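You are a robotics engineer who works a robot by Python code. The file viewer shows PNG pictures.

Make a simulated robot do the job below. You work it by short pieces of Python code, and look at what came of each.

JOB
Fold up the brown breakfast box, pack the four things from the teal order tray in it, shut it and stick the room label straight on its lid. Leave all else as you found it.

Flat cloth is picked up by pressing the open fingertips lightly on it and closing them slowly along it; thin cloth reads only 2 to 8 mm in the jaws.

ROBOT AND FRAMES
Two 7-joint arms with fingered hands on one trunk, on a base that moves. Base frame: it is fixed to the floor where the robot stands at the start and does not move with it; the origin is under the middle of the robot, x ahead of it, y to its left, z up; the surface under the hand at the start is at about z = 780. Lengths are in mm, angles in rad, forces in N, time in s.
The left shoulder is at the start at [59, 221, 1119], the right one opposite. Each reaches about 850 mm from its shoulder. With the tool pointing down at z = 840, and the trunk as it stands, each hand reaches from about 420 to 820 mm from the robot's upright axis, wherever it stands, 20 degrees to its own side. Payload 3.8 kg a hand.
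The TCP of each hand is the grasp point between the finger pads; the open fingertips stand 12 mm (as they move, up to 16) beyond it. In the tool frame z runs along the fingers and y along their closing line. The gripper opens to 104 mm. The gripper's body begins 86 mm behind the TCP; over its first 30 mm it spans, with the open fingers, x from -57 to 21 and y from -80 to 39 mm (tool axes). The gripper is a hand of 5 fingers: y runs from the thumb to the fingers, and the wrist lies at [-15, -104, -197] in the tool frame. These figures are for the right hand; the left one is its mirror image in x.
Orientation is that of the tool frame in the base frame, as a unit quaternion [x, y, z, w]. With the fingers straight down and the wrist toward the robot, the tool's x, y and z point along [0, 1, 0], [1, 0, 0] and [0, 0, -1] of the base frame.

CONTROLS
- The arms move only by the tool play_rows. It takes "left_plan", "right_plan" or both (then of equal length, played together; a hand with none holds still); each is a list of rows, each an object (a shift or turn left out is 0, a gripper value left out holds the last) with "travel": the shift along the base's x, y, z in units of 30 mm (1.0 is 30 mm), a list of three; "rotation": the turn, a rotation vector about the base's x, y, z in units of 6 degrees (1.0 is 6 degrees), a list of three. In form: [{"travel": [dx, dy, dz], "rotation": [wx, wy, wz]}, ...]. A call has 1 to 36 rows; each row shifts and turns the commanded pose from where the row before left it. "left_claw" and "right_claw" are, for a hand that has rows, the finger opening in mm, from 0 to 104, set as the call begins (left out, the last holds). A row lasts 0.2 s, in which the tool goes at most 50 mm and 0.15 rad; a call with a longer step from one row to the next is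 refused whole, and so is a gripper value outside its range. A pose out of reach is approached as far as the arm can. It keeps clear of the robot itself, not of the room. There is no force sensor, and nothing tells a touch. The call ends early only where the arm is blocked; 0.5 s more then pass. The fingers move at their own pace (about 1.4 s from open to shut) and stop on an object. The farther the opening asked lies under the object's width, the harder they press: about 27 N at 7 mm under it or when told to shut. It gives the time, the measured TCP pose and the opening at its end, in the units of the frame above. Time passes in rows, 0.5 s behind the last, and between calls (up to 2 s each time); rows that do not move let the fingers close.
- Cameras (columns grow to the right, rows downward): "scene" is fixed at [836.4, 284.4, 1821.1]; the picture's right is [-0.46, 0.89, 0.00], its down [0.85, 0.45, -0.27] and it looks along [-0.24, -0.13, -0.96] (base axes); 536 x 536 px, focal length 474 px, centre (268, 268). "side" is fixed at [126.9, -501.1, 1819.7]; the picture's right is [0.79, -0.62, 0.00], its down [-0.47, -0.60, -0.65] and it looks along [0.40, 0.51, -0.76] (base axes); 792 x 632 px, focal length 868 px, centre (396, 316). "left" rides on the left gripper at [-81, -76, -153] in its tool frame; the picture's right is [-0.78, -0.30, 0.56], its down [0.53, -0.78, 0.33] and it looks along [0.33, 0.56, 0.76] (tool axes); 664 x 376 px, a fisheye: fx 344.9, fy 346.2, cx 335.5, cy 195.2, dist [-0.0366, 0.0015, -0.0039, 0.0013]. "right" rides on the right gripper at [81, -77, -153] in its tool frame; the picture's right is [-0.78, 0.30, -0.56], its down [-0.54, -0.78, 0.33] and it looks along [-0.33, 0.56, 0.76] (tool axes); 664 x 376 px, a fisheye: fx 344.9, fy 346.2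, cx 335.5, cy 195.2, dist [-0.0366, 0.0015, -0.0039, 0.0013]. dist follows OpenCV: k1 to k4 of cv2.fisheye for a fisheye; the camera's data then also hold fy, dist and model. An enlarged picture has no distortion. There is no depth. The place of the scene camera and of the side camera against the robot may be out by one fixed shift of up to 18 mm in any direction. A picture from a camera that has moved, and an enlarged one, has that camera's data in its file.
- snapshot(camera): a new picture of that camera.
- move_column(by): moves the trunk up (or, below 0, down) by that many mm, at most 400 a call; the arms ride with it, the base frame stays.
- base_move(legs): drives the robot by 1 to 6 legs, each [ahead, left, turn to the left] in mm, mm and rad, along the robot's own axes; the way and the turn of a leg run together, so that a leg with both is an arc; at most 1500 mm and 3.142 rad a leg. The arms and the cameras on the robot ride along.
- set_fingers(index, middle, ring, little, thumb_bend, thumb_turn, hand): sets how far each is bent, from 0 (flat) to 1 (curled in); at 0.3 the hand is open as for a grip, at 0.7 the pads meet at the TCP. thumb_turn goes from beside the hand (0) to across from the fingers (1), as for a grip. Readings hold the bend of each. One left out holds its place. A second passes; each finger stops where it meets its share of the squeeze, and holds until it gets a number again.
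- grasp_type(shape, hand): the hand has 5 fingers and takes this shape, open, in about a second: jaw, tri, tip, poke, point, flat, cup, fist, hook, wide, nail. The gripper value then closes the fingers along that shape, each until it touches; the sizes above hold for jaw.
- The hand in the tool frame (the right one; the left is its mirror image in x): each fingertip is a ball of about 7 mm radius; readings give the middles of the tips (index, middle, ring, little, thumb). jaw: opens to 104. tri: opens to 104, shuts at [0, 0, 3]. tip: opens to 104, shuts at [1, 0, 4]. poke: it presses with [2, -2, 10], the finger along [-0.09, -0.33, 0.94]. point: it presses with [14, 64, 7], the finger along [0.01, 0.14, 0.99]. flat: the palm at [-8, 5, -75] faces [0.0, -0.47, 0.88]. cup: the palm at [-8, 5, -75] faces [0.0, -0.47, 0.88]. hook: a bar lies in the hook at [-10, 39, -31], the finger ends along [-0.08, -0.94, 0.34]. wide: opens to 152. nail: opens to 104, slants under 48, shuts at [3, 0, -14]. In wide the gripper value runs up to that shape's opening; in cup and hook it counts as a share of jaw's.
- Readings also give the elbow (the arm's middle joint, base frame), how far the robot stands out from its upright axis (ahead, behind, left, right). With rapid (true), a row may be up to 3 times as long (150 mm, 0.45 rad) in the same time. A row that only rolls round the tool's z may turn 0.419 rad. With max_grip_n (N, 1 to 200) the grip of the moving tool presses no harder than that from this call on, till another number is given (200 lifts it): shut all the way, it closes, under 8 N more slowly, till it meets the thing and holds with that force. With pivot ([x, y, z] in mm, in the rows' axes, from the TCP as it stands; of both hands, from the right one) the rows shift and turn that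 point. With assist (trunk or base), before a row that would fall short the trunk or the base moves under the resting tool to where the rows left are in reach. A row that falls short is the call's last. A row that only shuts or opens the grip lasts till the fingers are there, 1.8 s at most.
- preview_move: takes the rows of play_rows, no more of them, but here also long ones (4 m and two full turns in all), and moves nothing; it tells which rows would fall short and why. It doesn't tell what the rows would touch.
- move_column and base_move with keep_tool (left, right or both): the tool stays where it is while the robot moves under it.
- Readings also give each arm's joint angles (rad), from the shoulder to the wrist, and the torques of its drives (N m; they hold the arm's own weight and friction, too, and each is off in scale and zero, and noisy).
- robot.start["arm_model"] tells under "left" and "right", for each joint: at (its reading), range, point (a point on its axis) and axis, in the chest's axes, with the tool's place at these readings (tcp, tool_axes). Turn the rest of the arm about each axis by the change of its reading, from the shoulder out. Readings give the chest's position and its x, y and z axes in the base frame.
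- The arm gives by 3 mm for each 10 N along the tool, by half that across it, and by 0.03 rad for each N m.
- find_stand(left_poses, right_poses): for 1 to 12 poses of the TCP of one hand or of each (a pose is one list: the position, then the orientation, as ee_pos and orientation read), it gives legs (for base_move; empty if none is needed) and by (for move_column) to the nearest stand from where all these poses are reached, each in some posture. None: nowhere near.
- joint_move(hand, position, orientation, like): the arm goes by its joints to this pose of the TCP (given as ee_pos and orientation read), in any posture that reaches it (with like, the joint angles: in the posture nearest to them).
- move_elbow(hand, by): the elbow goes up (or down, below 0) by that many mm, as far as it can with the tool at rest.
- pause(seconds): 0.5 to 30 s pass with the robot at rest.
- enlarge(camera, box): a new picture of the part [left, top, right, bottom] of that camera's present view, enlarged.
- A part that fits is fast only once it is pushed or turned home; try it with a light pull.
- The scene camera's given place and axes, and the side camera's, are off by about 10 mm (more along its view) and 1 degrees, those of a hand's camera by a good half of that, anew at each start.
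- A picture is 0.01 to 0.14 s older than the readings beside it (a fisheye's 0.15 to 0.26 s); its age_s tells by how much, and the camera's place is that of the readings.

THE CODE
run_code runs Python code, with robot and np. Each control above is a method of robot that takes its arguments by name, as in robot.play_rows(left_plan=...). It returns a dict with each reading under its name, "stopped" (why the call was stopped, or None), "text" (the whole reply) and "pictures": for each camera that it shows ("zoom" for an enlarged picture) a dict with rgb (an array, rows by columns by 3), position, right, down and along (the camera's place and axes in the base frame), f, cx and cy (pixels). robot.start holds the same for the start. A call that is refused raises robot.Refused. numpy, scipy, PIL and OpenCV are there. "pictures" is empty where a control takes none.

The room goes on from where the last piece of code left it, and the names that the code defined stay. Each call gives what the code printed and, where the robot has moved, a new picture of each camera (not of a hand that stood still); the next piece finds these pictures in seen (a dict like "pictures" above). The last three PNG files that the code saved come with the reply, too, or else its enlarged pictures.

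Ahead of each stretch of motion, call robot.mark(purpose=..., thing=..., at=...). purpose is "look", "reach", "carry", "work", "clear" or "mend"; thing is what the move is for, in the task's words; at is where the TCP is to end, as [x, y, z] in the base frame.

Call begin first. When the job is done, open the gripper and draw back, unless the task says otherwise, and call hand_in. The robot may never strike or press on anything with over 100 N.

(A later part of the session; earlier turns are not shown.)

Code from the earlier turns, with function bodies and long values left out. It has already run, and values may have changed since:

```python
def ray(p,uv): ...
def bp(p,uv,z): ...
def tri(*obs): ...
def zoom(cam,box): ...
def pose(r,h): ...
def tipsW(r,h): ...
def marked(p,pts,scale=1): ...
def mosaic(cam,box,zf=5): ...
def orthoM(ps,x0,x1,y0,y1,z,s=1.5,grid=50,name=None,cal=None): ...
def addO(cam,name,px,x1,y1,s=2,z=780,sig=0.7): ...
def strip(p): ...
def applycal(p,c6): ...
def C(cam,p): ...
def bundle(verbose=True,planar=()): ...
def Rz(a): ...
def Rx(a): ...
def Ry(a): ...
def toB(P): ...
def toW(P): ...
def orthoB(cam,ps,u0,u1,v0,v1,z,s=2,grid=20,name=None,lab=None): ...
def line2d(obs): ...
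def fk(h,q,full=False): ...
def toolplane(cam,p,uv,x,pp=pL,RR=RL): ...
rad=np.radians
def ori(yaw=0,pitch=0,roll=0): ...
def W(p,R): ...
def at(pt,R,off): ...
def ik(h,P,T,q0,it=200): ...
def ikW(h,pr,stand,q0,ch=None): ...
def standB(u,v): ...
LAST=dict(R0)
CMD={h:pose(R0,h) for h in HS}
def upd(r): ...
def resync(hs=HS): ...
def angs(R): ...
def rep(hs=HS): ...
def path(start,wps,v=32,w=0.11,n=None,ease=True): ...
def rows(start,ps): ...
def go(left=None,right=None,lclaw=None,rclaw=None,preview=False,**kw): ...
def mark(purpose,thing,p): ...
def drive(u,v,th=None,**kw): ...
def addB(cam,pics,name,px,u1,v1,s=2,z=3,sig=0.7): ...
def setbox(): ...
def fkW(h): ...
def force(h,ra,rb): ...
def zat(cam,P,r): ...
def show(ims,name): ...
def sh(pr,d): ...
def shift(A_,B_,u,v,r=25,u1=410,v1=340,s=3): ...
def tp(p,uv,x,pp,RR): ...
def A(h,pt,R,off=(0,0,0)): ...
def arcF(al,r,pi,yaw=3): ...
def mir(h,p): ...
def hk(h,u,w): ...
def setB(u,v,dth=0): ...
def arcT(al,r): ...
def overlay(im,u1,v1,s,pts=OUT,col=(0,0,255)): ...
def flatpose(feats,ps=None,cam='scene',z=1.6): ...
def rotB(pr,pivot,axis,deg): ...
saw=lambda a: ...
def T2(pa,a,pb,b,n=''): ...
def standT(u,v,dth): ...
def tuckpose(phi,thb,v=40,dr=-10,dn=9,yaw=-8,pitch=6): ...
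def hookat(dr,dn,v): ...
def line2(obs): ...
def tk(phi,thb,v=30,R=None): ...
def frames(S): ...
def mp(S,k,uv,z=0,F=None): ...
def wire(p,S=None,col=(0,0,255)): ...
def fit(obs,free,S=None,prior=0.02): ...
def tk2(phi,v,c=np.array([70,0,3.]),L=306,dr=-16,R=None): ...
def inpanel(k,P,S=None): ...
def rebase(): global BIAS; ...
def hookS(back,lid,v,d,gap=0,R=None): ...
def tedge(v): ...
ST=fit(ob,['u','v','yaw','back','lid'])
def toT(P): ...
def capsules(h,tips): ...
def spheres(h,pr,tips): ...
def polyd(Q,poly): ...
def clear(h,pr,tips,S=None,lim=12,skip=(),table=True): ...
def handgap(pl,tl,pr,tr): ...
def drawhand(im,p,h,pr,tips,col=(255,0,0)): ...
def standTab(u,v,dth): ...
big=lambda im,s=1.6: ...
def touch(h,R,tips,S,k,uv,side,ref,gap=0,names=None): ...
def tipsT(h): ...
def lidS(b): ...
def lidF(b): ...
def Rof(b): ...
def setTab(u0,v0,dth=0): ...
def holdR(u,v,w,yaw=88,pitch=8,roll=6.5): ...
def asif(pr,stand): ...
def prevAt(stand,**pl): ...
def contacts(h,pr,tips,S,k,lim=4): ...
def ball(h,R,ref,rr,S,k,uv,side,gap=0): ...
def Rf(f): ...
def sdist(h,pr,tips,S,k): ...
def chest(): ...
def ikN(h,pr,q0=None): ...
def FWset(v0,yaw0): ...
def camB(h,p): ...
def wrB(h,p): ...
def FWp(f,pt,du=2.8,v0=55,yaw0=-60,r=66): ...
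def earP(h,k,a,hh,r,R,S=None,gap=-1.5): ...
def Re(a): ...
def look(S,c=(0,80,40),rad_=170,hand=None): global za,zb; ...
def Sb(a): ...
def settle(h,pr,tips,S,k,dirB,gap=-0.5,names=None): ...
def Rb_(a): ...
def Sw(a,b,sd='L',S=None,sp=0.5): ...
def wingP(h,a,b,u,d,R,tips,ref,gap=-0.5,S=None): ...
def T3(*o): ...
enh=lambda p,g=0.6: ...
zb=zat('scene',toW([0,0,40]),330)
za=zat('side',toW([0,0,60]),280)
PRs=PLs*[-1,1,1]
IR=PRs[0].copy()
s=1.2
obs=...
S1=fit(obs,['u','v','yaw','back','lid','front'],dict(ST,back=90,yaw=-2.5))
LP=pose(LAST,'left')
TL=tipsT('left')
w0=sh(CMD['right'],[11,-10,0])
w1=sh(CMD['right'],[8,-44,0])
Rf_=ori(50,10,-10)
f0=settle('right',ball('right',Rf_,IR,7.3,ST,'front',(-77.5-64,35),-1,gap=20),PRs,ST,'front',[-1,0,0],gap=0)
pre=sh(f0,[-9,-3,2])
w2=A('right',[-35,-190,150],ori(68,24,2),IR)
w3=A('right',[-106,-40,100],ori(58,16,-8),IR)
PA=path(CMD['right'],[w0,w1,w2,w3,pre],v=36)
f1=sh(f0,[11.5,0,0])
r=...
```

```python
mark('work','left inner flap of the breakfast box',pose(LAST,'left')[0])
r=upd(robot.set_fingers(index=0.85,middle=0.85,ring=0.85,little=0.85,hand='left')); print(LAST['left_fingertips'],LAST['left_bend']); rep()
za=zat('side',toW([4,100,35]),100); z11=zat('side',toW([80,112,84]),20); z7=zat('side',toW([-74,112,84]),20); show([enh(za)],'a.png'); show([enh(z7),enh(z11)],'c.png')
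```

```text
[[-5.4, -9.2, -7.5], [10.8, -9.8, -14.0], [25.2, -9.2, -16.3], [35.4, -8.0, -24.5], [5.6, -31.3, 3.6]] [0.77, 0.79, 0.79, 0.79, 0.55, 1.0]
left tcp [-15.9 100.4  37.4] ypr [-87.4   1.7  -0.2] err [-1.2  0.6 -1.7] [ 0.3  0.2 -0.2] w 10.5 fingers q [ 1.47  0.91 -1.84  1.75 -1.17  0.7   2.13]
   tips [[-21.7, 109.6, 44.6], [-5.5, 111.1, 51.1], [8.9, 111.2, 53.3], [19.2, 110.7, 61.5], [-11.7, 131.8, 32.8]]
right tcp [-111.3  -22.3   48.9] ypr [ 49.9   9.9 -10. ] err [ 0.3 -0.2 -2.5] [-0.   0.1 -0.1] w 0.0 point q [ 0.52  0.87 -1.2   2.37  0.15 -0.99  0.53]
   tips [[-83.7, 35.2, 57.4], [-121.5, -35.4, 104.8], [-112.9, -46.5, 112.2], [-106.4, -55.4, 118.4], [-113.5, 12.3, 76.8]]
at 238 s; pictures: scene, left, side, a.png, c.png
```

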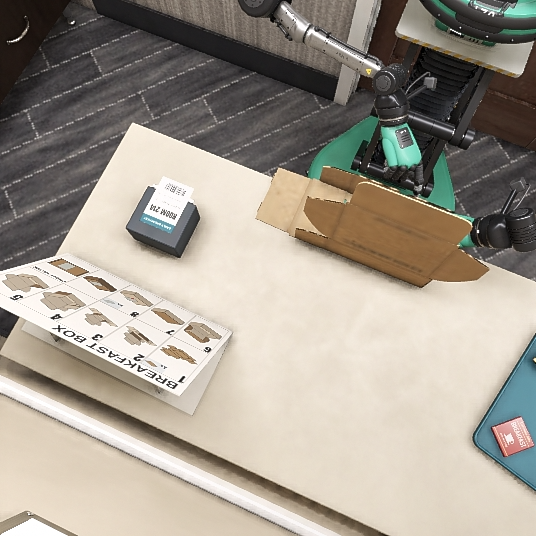

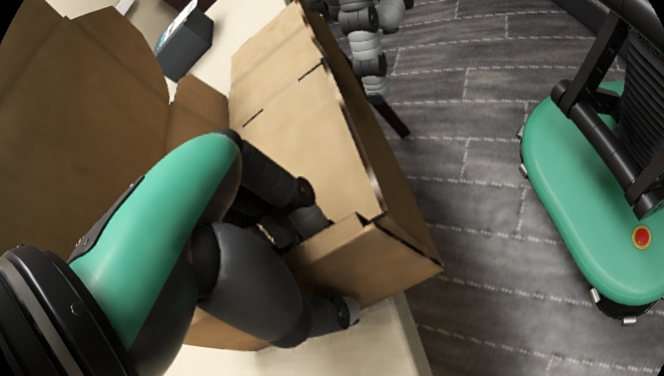

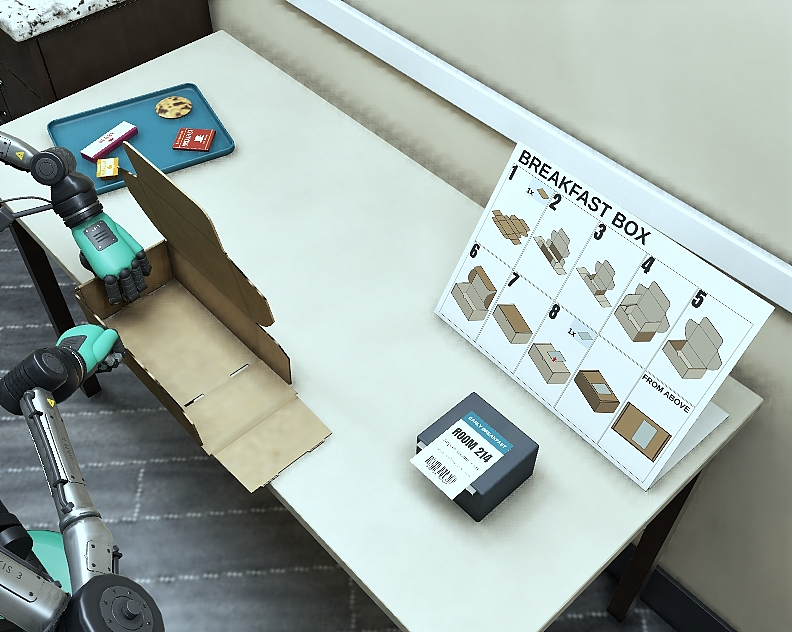

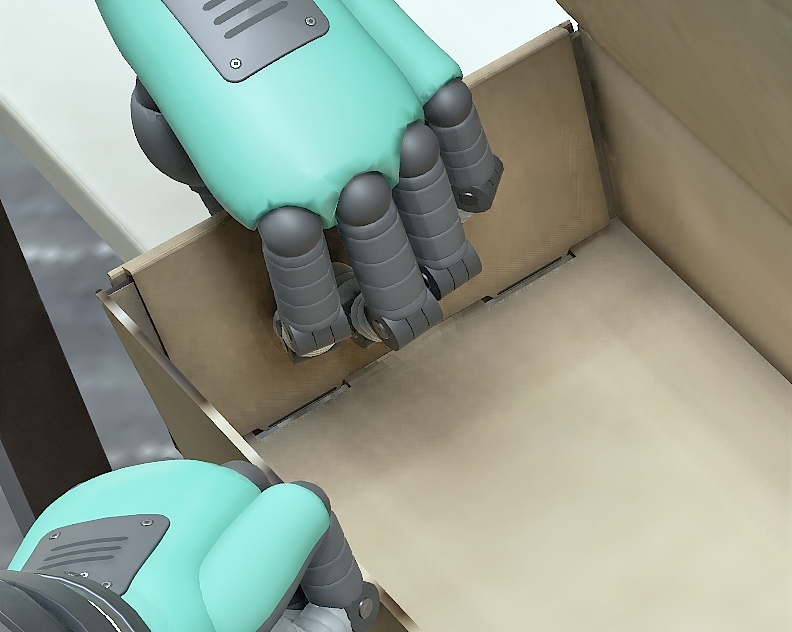

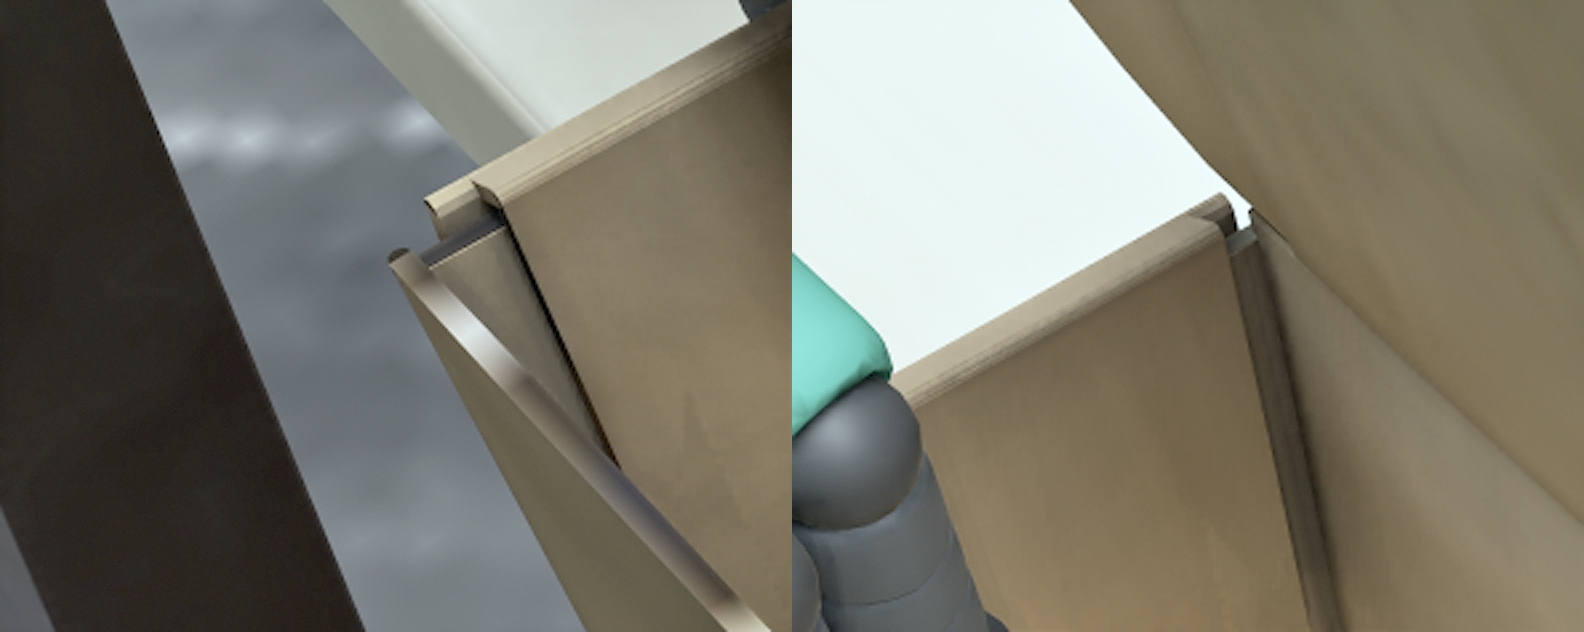

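```python
z3=zat('side',toW([-36,116,4]),32); z4=zat('side',toW([46,116,4]),32); show([enh(z3),enh(z4)],'a.png')
zb=zat('scene',toW([0,-40,40]),330); za=zat('side',toW([0,-40,60]),280)
show([za,big(zb['rgb'],1.5)],'c.png')
```

```text
at 238 s; pictures: a.png, c.png
```

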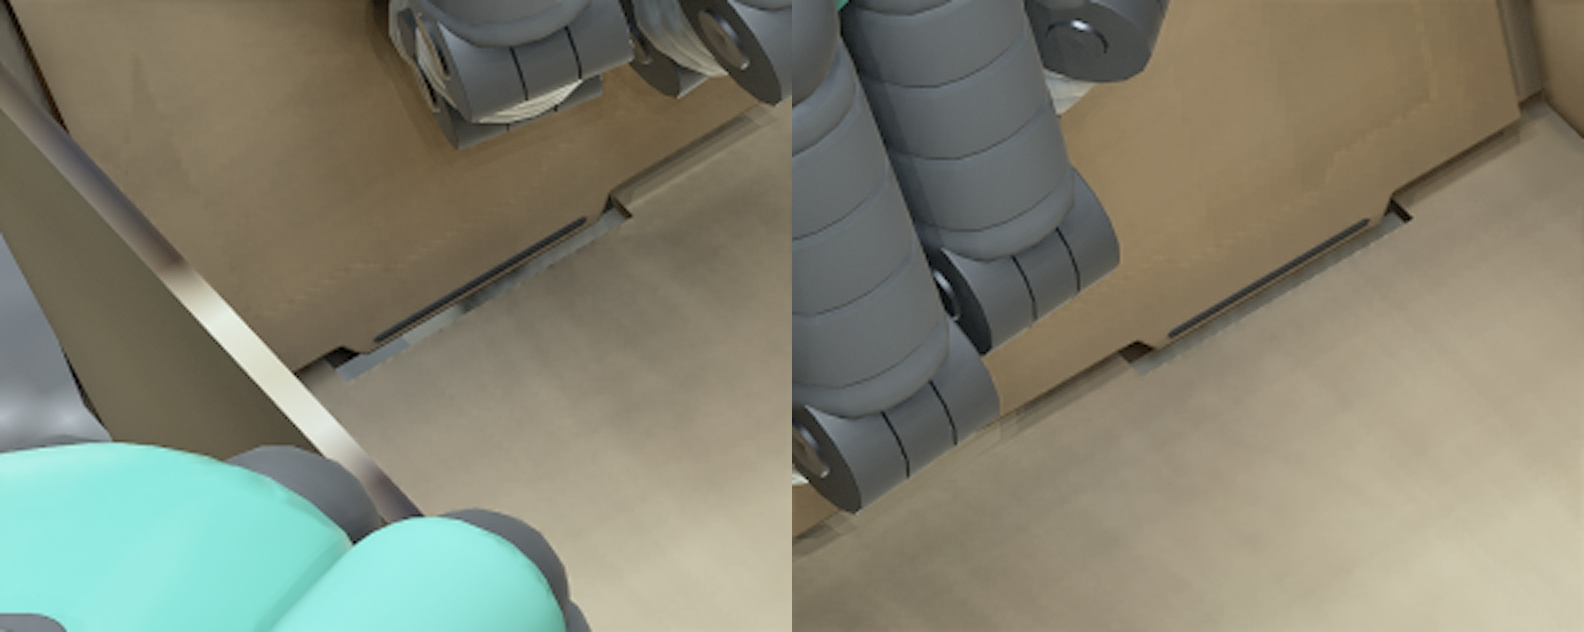

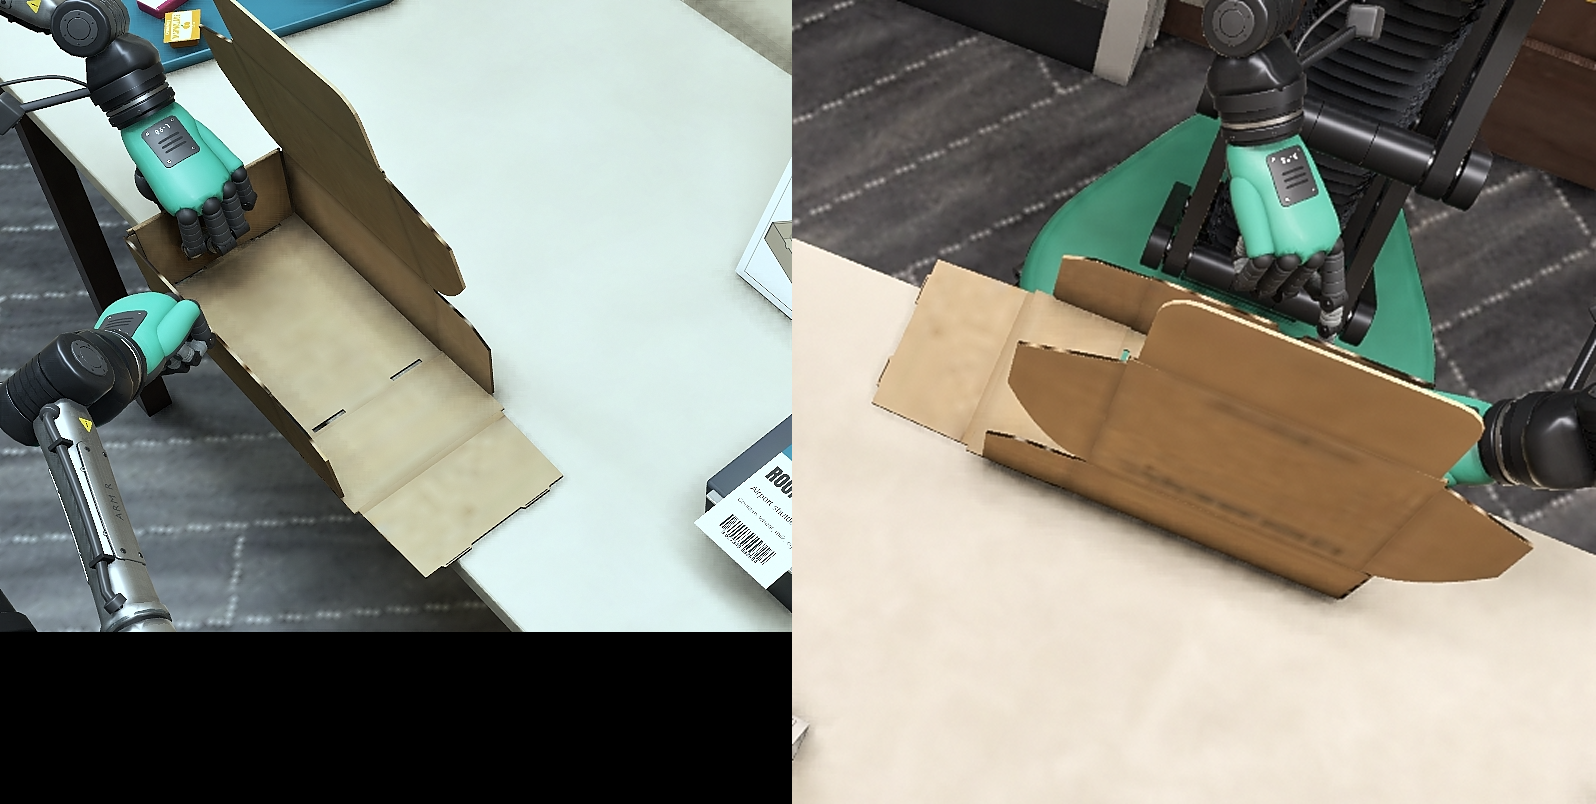

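```python
r=upd(robot.set_fingers(index=0.55,middle=0.55,ring=0.55,little=0.55,hand='left')); print(LAST['left_fingertips'],LAST['left_bend'])
z3=zat('side',toW([-36,116,4]),32); z4=zat('side',toW([46,116,4]),32); show([enh(z3),enh(z4)],'a.png')
zb=zat('scene',toW([0,-40,40]),330); za=zat('side',toW([0,-40,60]),280)
show([za,big(zb['rgb'],1.5)],'c.png')
```

```text
[[-12.5, 29.5, 5.3], [10.7, 25.7, 3.6], [26.0, 24.4, 0.5], [43.4, 29.1, -12.3], [2.0, -31.5, 3.8]] [0.51, 0.56, 0.57, 0.55, 0.56, 1.0]
at 240 s; pictures: scene, left, side, a.png, c.png
```

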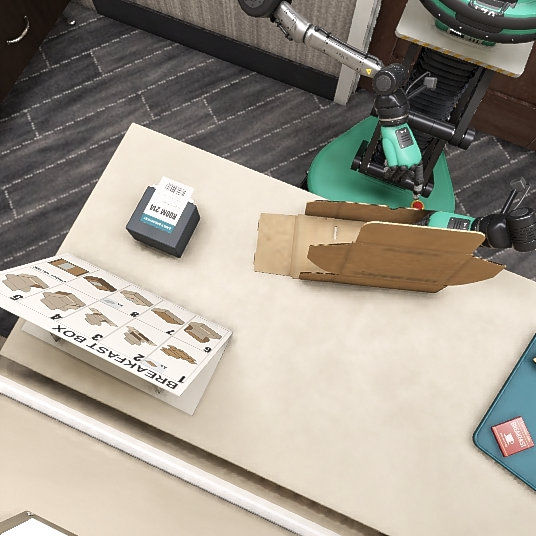

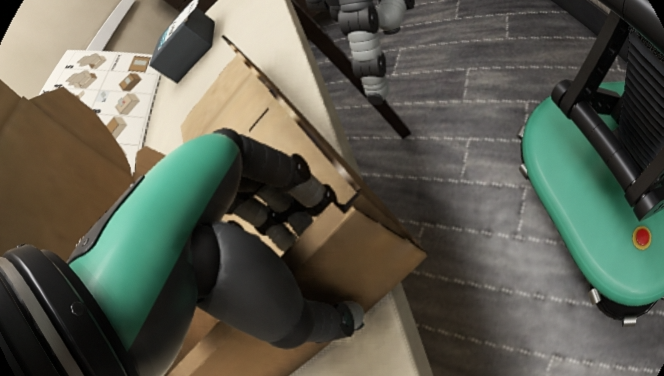

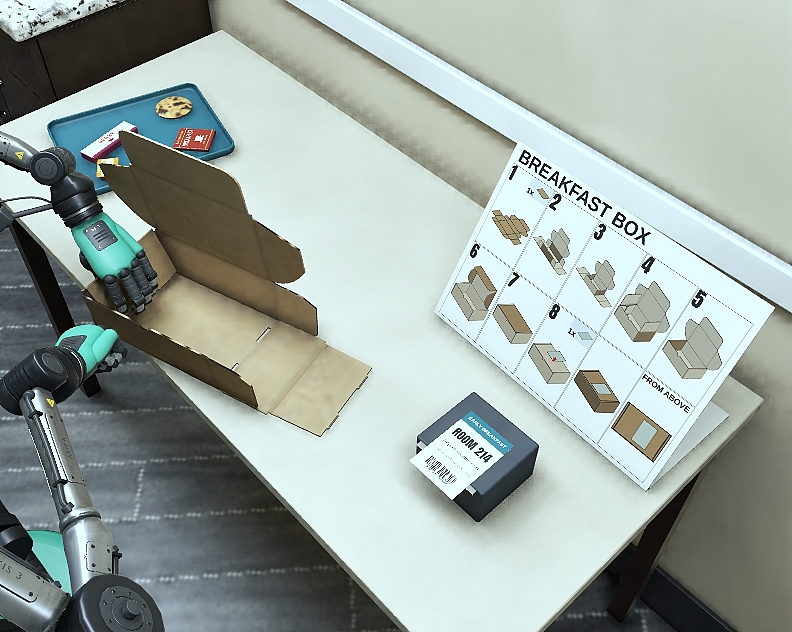

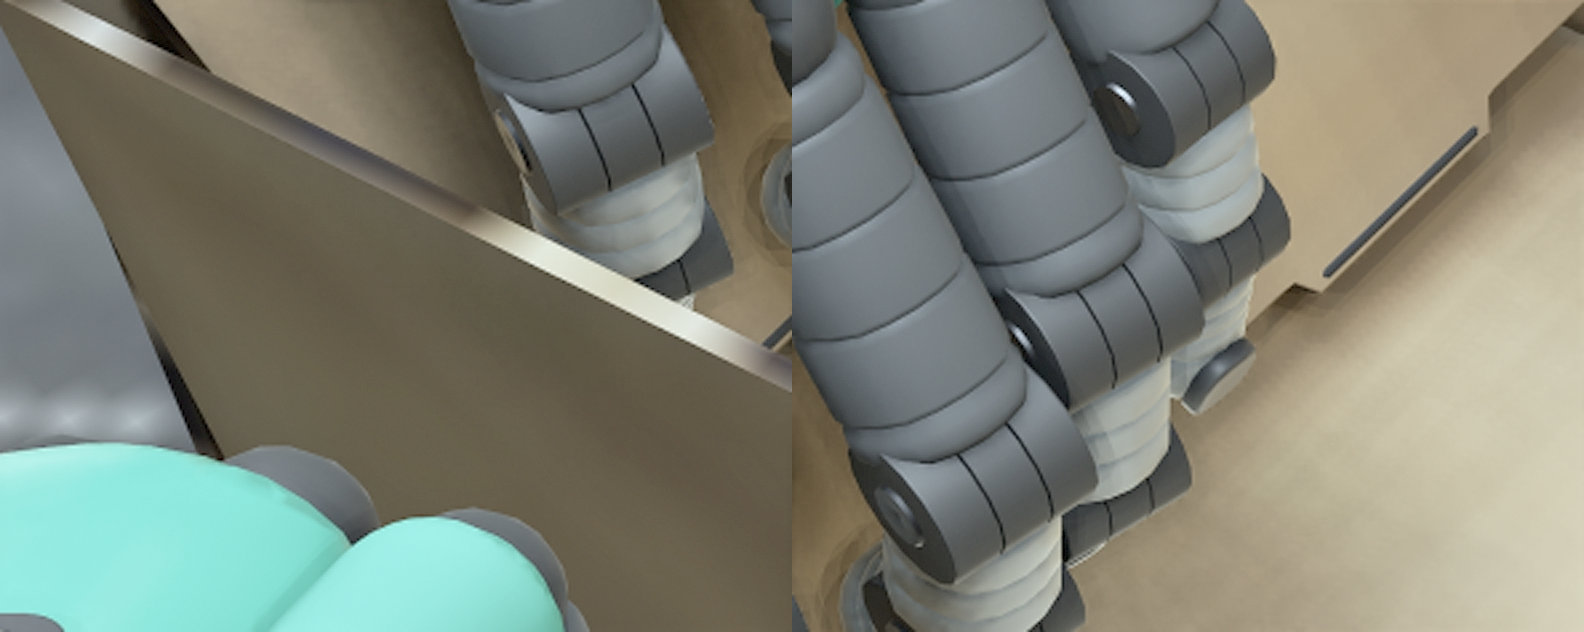

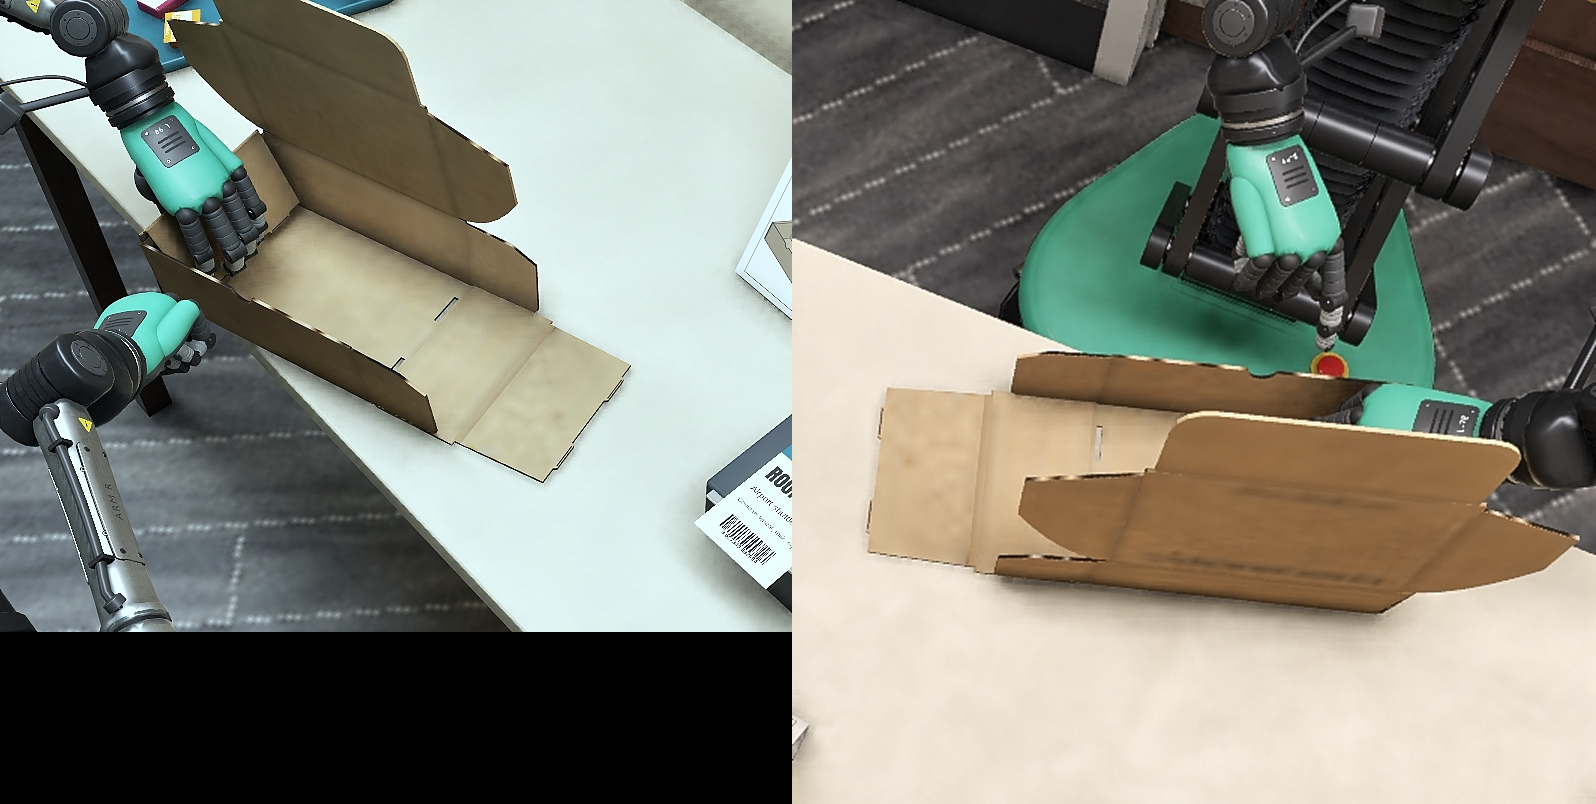

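```python
def onU(p,uv,u):
    o,d=ray(p,uv); a=toB(o); b=toB(o+d*1000); t=(u-a[0])/(b[0]-a[0]); return (a+(b-a)*t).round(1)
im=big(enh(z7)[120:330,370:600],4); im2=big(enh(z11)[130:340,330:560],4); show([im,im2],'a.png')
for uv in ((424,199),(473,181),(497,195),(504,209),(509,226)): print(uv,onU(z7,uv,-70))
s=1.5
obs=[(za,(631,366),'inR',(71,-290.7)),(za,(542,483),'inR',(-71,-290.7)),(za,(509,165),'dustR',(278,-182)),(za,(537,264),'ebR',(142,-188)),(za,(429,395),'efR',(-142,-188)),(za,(141,242),'front',(-159.8,116)),(za,(263,131),'back',(161,116)),
(zb,((867-792)/s,552/s),'inR',(71,-290.7)),(zb,((887-792)/s,388/s),'inR',(-71,-290.7)),(zb,((1580-792)/s,538/s),'dustL',(278,182)),(zb,((1024-792)/s,477/s),'dustR',(278,-182)),(zb,((1017-792)/s,354/s),'efR',(-142,-188)),(zb,((997-792)/s,557/s),'ebR',(142,-188))]
S1=fit(obs,['u','v','yaw','back','lid','front'],dict(ST,yaw=18,u=35,v=10,back=88,front=85),prior=0.005)
```

```text
(424, 199) [-70.  105.7 102.7]
(473, 181) [-70.   87.9 119.3]
(497, 195) [-70.   82.1 122.1]
(504, 209) [-70.   81.7 120.7]
(509, 226) [-70.   82.1 118. ]
{'u': 51.9, 'v': 20.2, 'yaw': 17.8, 'back': 87.0, 'lid': 12.0, 'front': 86.1} err [0.9 2.  1.5 2.1 1.5 0.6 1.5 0.8 1.5 0.9 2.8 2.  1.3]
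at 240 s; pictures: a.png
```

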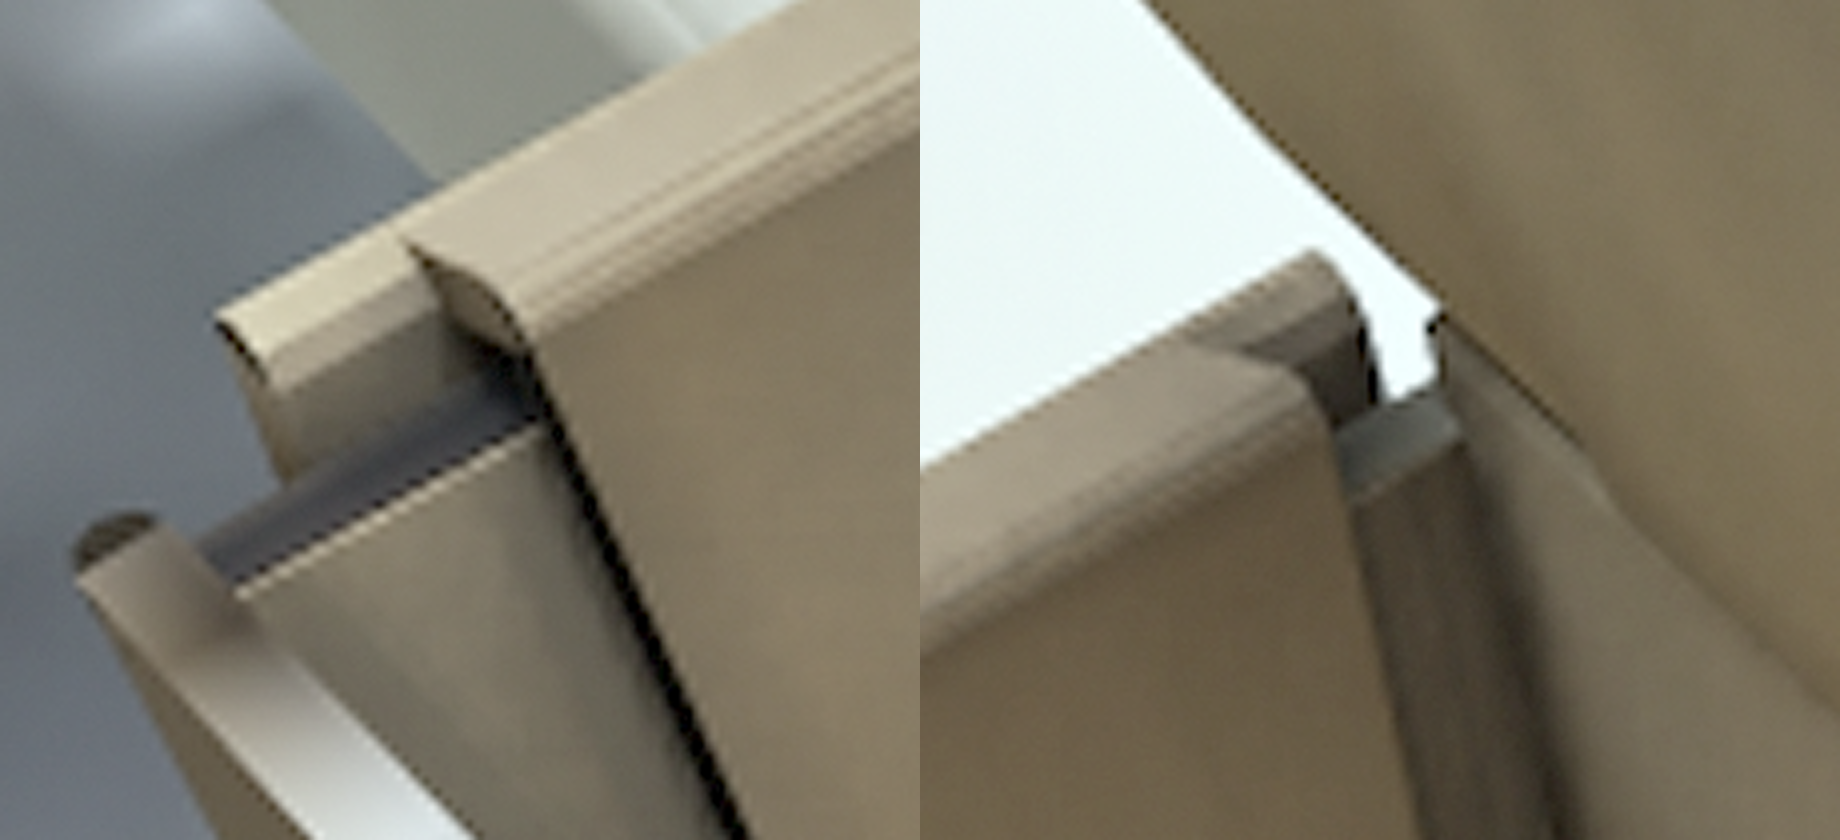

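```python
Rz_=Rz(rad(S1['yaw'])); print(((toB(tipsW(LAST,'left'))-[S1['u'],S1['v'],0])@Rz_).round(1))
mark('mend','left inner flap of the breakfast box',pose(LAST,'left')[0])
r=upd(robot.set_fingers(index=0.715,middle=0.715,ring=0.715,little=0.7,hand='left')); print(LAST['left_fingertips'],LAST['left_bend']); rep()
zb=zat('scene',toW([0,-40,40]),330); za=zat('side',toW([0,-40,60]),280)
show([za,big(zb['rgb'],1.5)],'c.png')
```

```text
[[-59.6  71.5  33.6]
 [-36.2  69.2  35.1]
 [-21.1  66.5  38.1]
 [ -5.4  57.8  51. ]
 [-29.7 126.6  33.1]]
[[-7.1, 12.2, 4.5], [11.1, 4.6, 2.3], [27.8, 5.3, -0.9], [42.9, 9.3, -11.5], [1.9, -32.6, 3.5]] [0.65, 0.71, 0.71, 0.7, 0.55, 1.0]
left tcp [-15.7 100.1  37.8] ypr [-87.3   1.7  -0.1] err [-1.   0.3 -1.3] [ 0.3  0.1 -0.1] w 31.3 fingers q [ 1.47  0.91 -1.84  1.75 -1.17  0.7   2.13]
   tips [[-22.3, 87.5, 33.7], [-4.4, 96.0, 35.6], [12.3, 96.1, 38.8], [27.6, 93.2, 49.5], [-15.4, 132.6, 33.3]]
right tcp [-111.4  -22.4   49. ] ypr [ 49.9   9.9 -10. ] err [ 0.2 -0.3 -2.4] [-0.   0.1 -0.1] w 0.0 point q [ 0.52  0.87 -1.2   2.37  0.15 -0.99  0.53]
   tips [[-83.0, 34.9, 57.7], [-121.6, -35.5, 104.9], [-113.0, -46.6, 112.3], [-106.5, -55.5, 118.5], [-113.6, 12.2, 76.9]]
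at 241 s; pictures: scene, left, side, c.png
```

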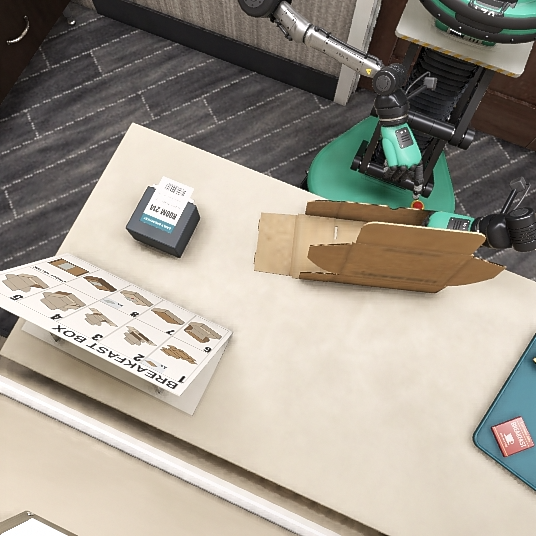

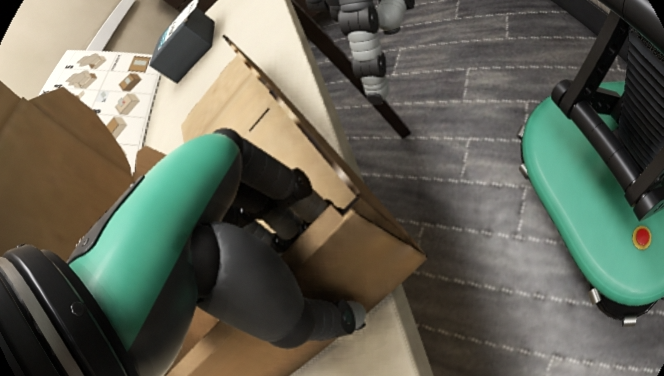

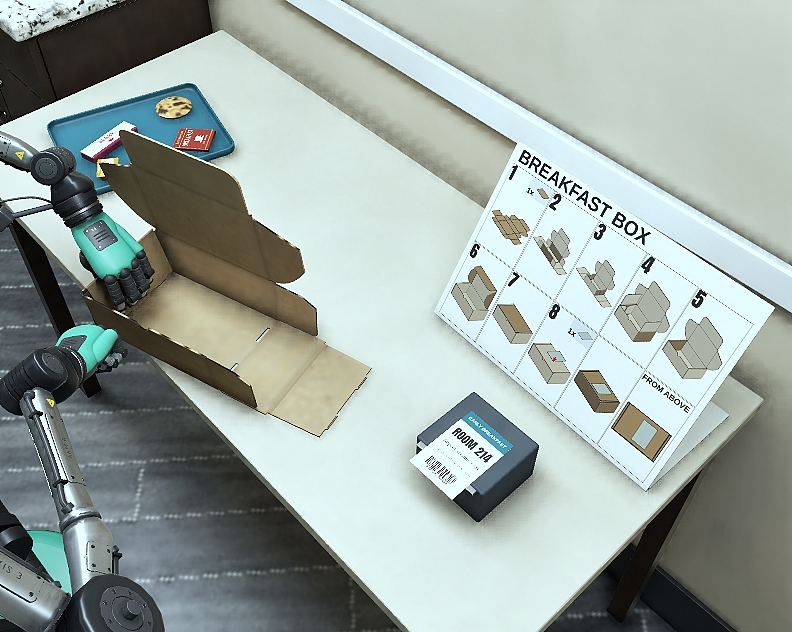

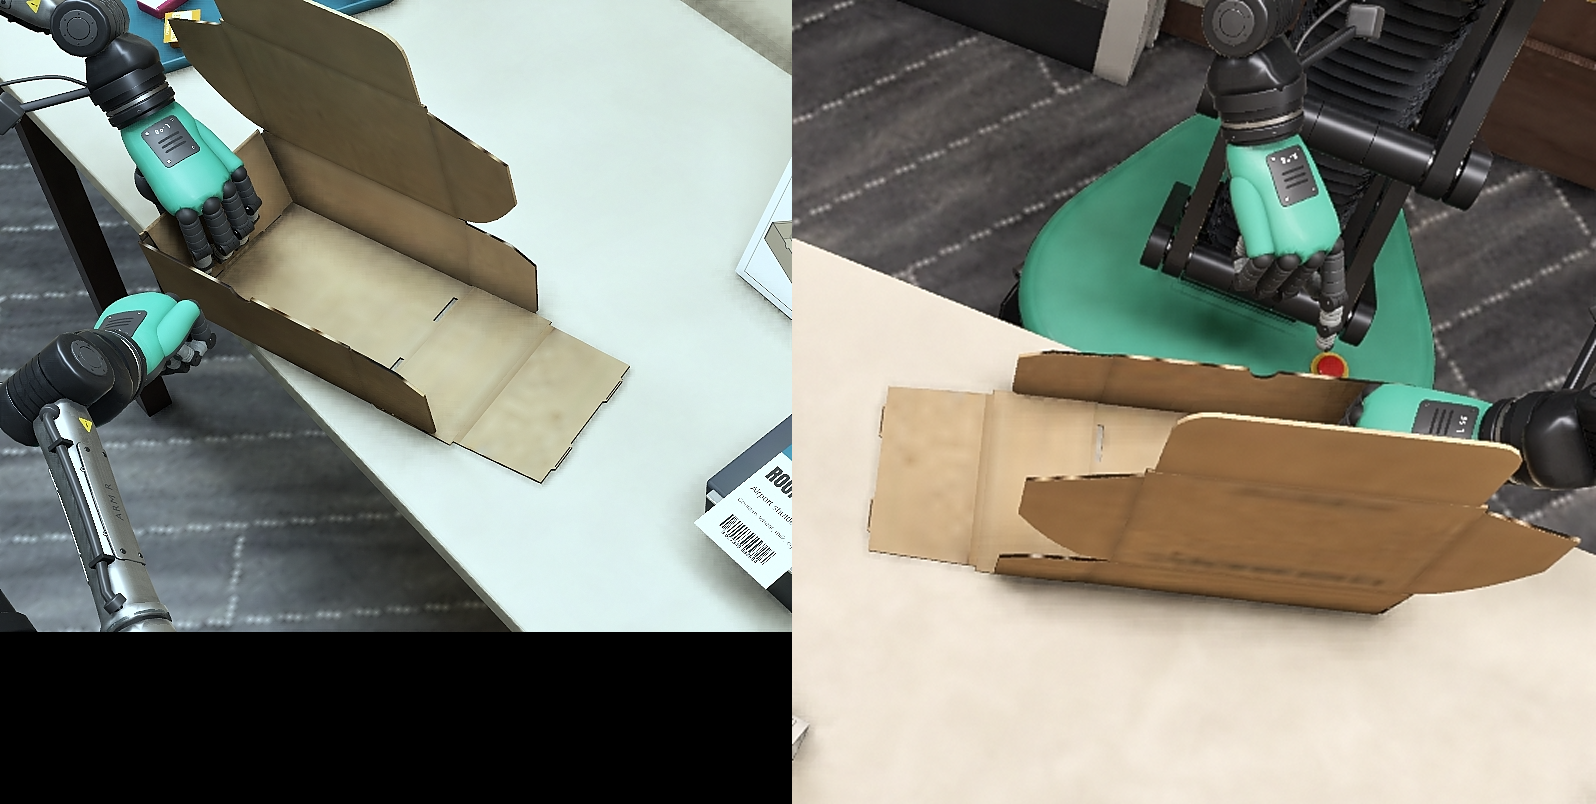

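```python
ST.update(S1); ST.update(u=S1['u']-0.5,v=S1['v']+0.7,stripL=62,inL=100,front=85.5); rebase(); print(tedge(np.array([-280,0,118])))
LP=pose(LAST,'left'); TL=tipsT('left'); print(toB(tipsW(LAST,'left')).round(0).tolist(),contacts('left',LP,TL,ST,'inL'),contacts('left',LP,TL,ST,'sideL'))
Rf_=ori(38,12,-10)
f0=settle('right',ball('right',Rf_,IR,7.3,ST,'front',(-77.5-66,78),-1,gap=20),PRs,ST,'front',[-1,0,0],gap=0); print(contacts('right',f0,PRs,ST,'front',10),handgap(LP,TL,f0,PRs),wrB('right',f0),camB('right',f0))
pre=sh(f0,[-7,-2,0]); f1=sh(f0,[8.5,0,0])
PA=path(CMD['right'],[pre],v=24); print([clear('right',p,PRs,lim=8) for p in PA])
r=robot.preview_move(right_plan=rows(CMD['right'],PA+[f0,f1])); print(r['text'][:200])
if r['text'].startswith('every'):
    mark('mend','front wall of the breakfast box',f1[0]); r=go(right=PA+path(pre,[f1],v=7)); rep()
    look(dict(ST,front=91),c=(0,0,60),rad_=240)
    z11=zat('side',toW([76,112,84]),20); z7=zat('side',toW([-76,112,84]),20); z9=zat('left',toW([-76,112,82]),20); show([enh(z7),enh(z9),enh(z11)],'c.png')
```

```text
[-166.4   -79.91  -43.18]
[[-50.0, 86.0, 34.0], [-30.0, 89.0, 36.0], [-14.0, 84.0, 39.0], [-1.0, 76.0, 50.0], [-29.0, 127.0, 33.0]] {'m3': (-0.9, -30, 267), 'i3': (0.9, -49, 270), 't1': (3.2, -37, 196)} {'t1': (-1.0, -36, 208), 't3': (-0.8, -29, 150)}
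{'i3': (0.1, -141, 78), 'i2': (2.9, -156, 77)} (19, 'i1', 'i3') [-251.  -48.  225.] [-290.   42.  179.]
[{}, {}, {'front:i3': 7}]
every row is in reach
right fingertips at the last pose, as now bent (base frame): [[341.0, 409.0, 843.0], [314.0, 332.0, 888.0], [324.0, 322.0, 895.0], [333.0, 315.0, 902.0], [315.0, 381.0, 862.0]]
left tcp [-39.4  96.2  37.8] ypr [-105.1    1.7   -0.1] err [-0.5  0.7 -1.3] [ 0.3  0.1 -0.1] w 30.7 fingers q [ 1.47  0.91 -1.84  1.75 -1.17  0.7   2.13]
   tips [[-49.0, 87.1, 33.3], [-29.2, 91.8, 36.7], [-13.9, 83.9, 38.8], [-0.3, 76.4, 49.5], [-29.1, 127.1, 33.3]]
right tcp [-120.4   29.5   52.4] ypr [ 37.8  11.9 -10. ] err [ 1.   1.5 -1.4] [-0.1  0.  -0.2] w 96.1 point q [ 0.66  0.77 -1.22  2.22  0.31 -0.89  0.4 ]
   tips [[-82.8, 79.0, 62.8], [-134.5, 17.6, 107.7], [-128.6, 4.8, 115.0], [-124.2, -5.3, 121.2], [-116.2, 63.3, 81.1]]
at 243 s; pictures: scene, right, side, a.png, b.png
```

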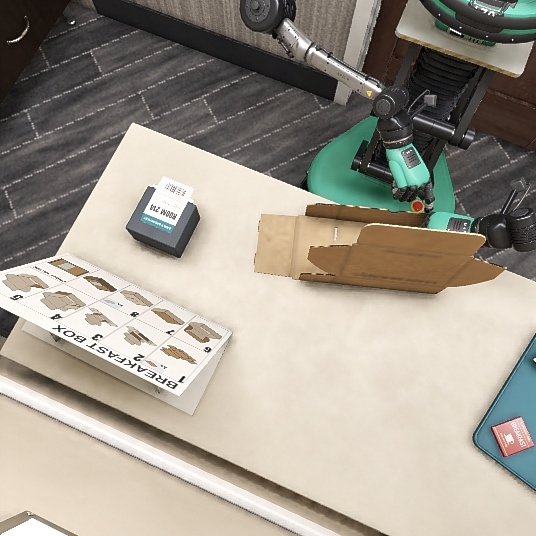

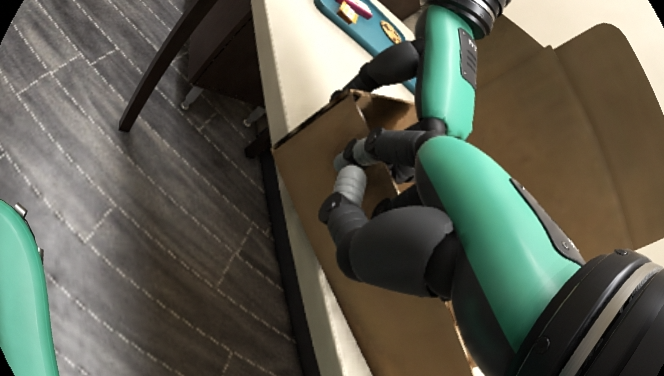

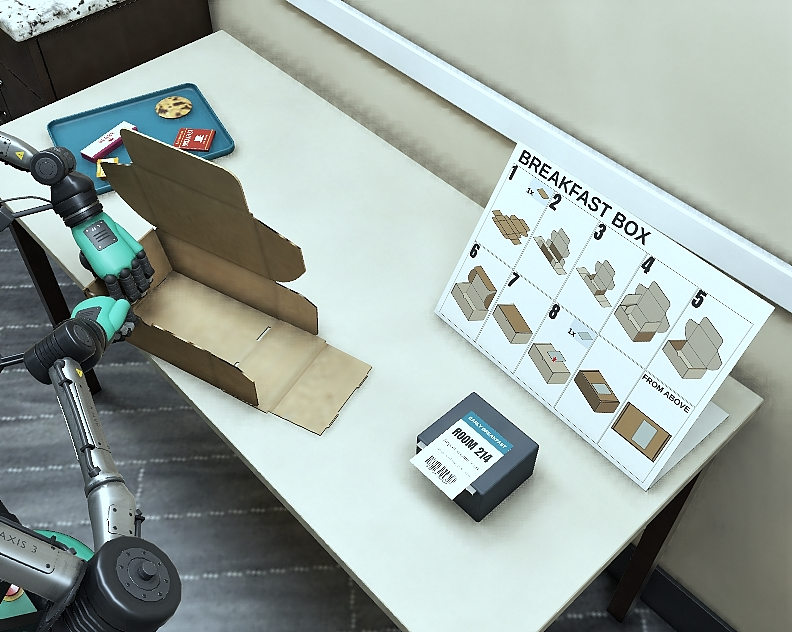

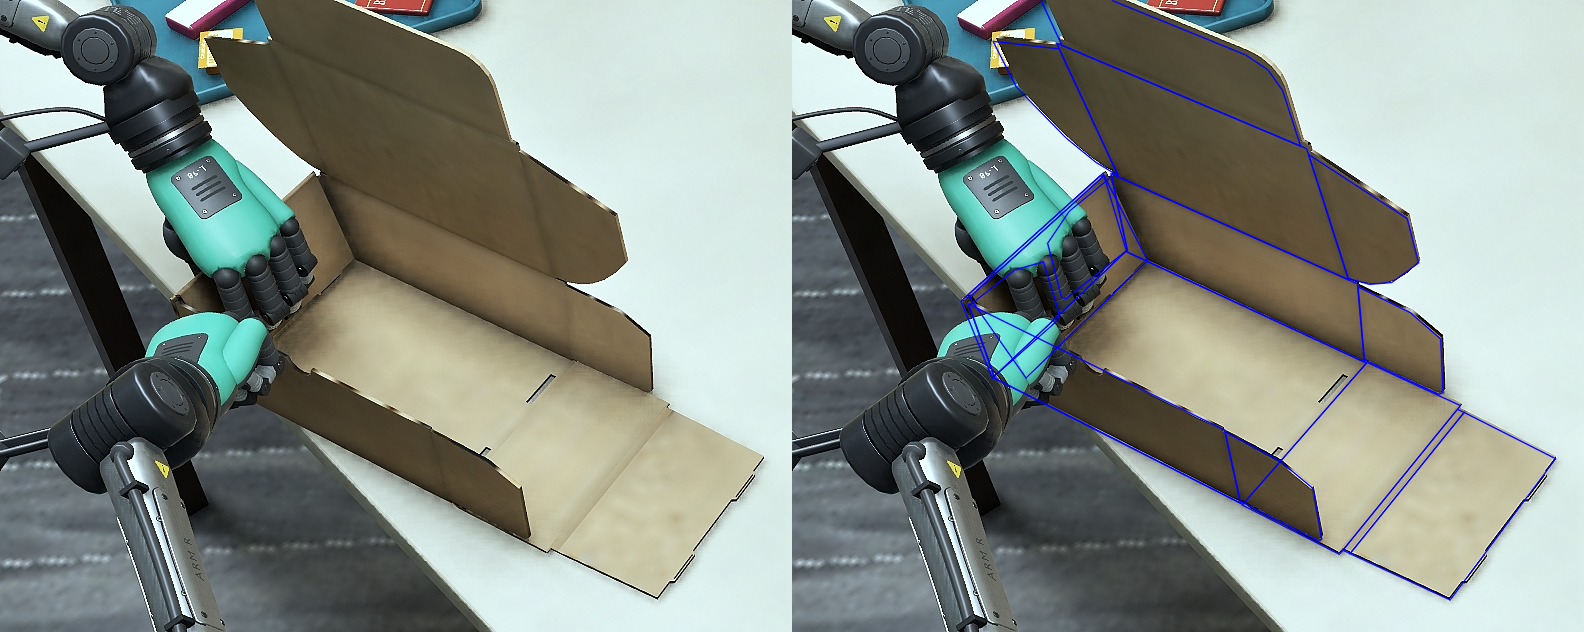

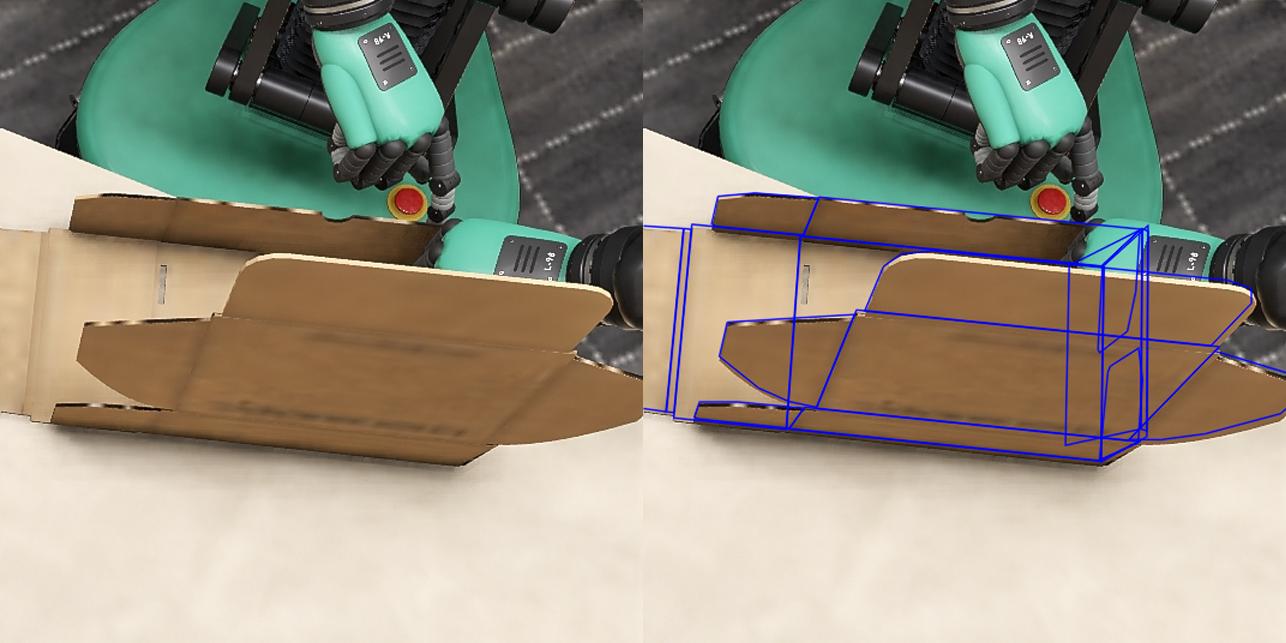

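```python
ST.update(front=91)
mark('work','left inner flap of the breakfast box',pose(LAST,'left')[0])
r=upd(robot.set_fingers(index=0.85,middle=0.85,ring=0.85,little=0.85,hand='left')); print(LAST['left_fingertips'],LAST['left_bend']); rep(['left'])
z11=zat('side',toW([76,114,84]),16); z4=zat('side',toW([42,112,4]),28); z9=zat('left',toW([-76,114,82]),18); zr=zat('right',toW([-76,114,82]),18)
show([enh(z11),enh(z4)],'a.png'); show([enh(z9),enh(zr)],'b.png')
```

```text
[[-6.0, -6.4, -5.8], [9.9, -10.4, -6.4], [25.2, -13.3, -18.8], [35.0, -10.2, -27.2], [2.9, -34.3, 4.2]] [0.76, 0.77, 0.8, 0.8, 0.7, 1.0]
left tcp [-39.4  96.2  37.7] ypr [-105.1    1.7   -0.1] err [-0.5  0.7 -1.4] [ 0.3  0.1 -0.1] w 15.2 fingers q [ 1.47  0.91 -1.84  1.75 -1.17  0.7   2.13]
   tips [[-43.5, 104.1, 43.3], [-27.1, 103.8, 43.8], [-11.4, 103.0, 56.1], [-2.7, 97.7, 64.5], [-27.7, 128.4, 32.5]]
at 245 s; pictures: scene, left, side, a.png, b.png
```

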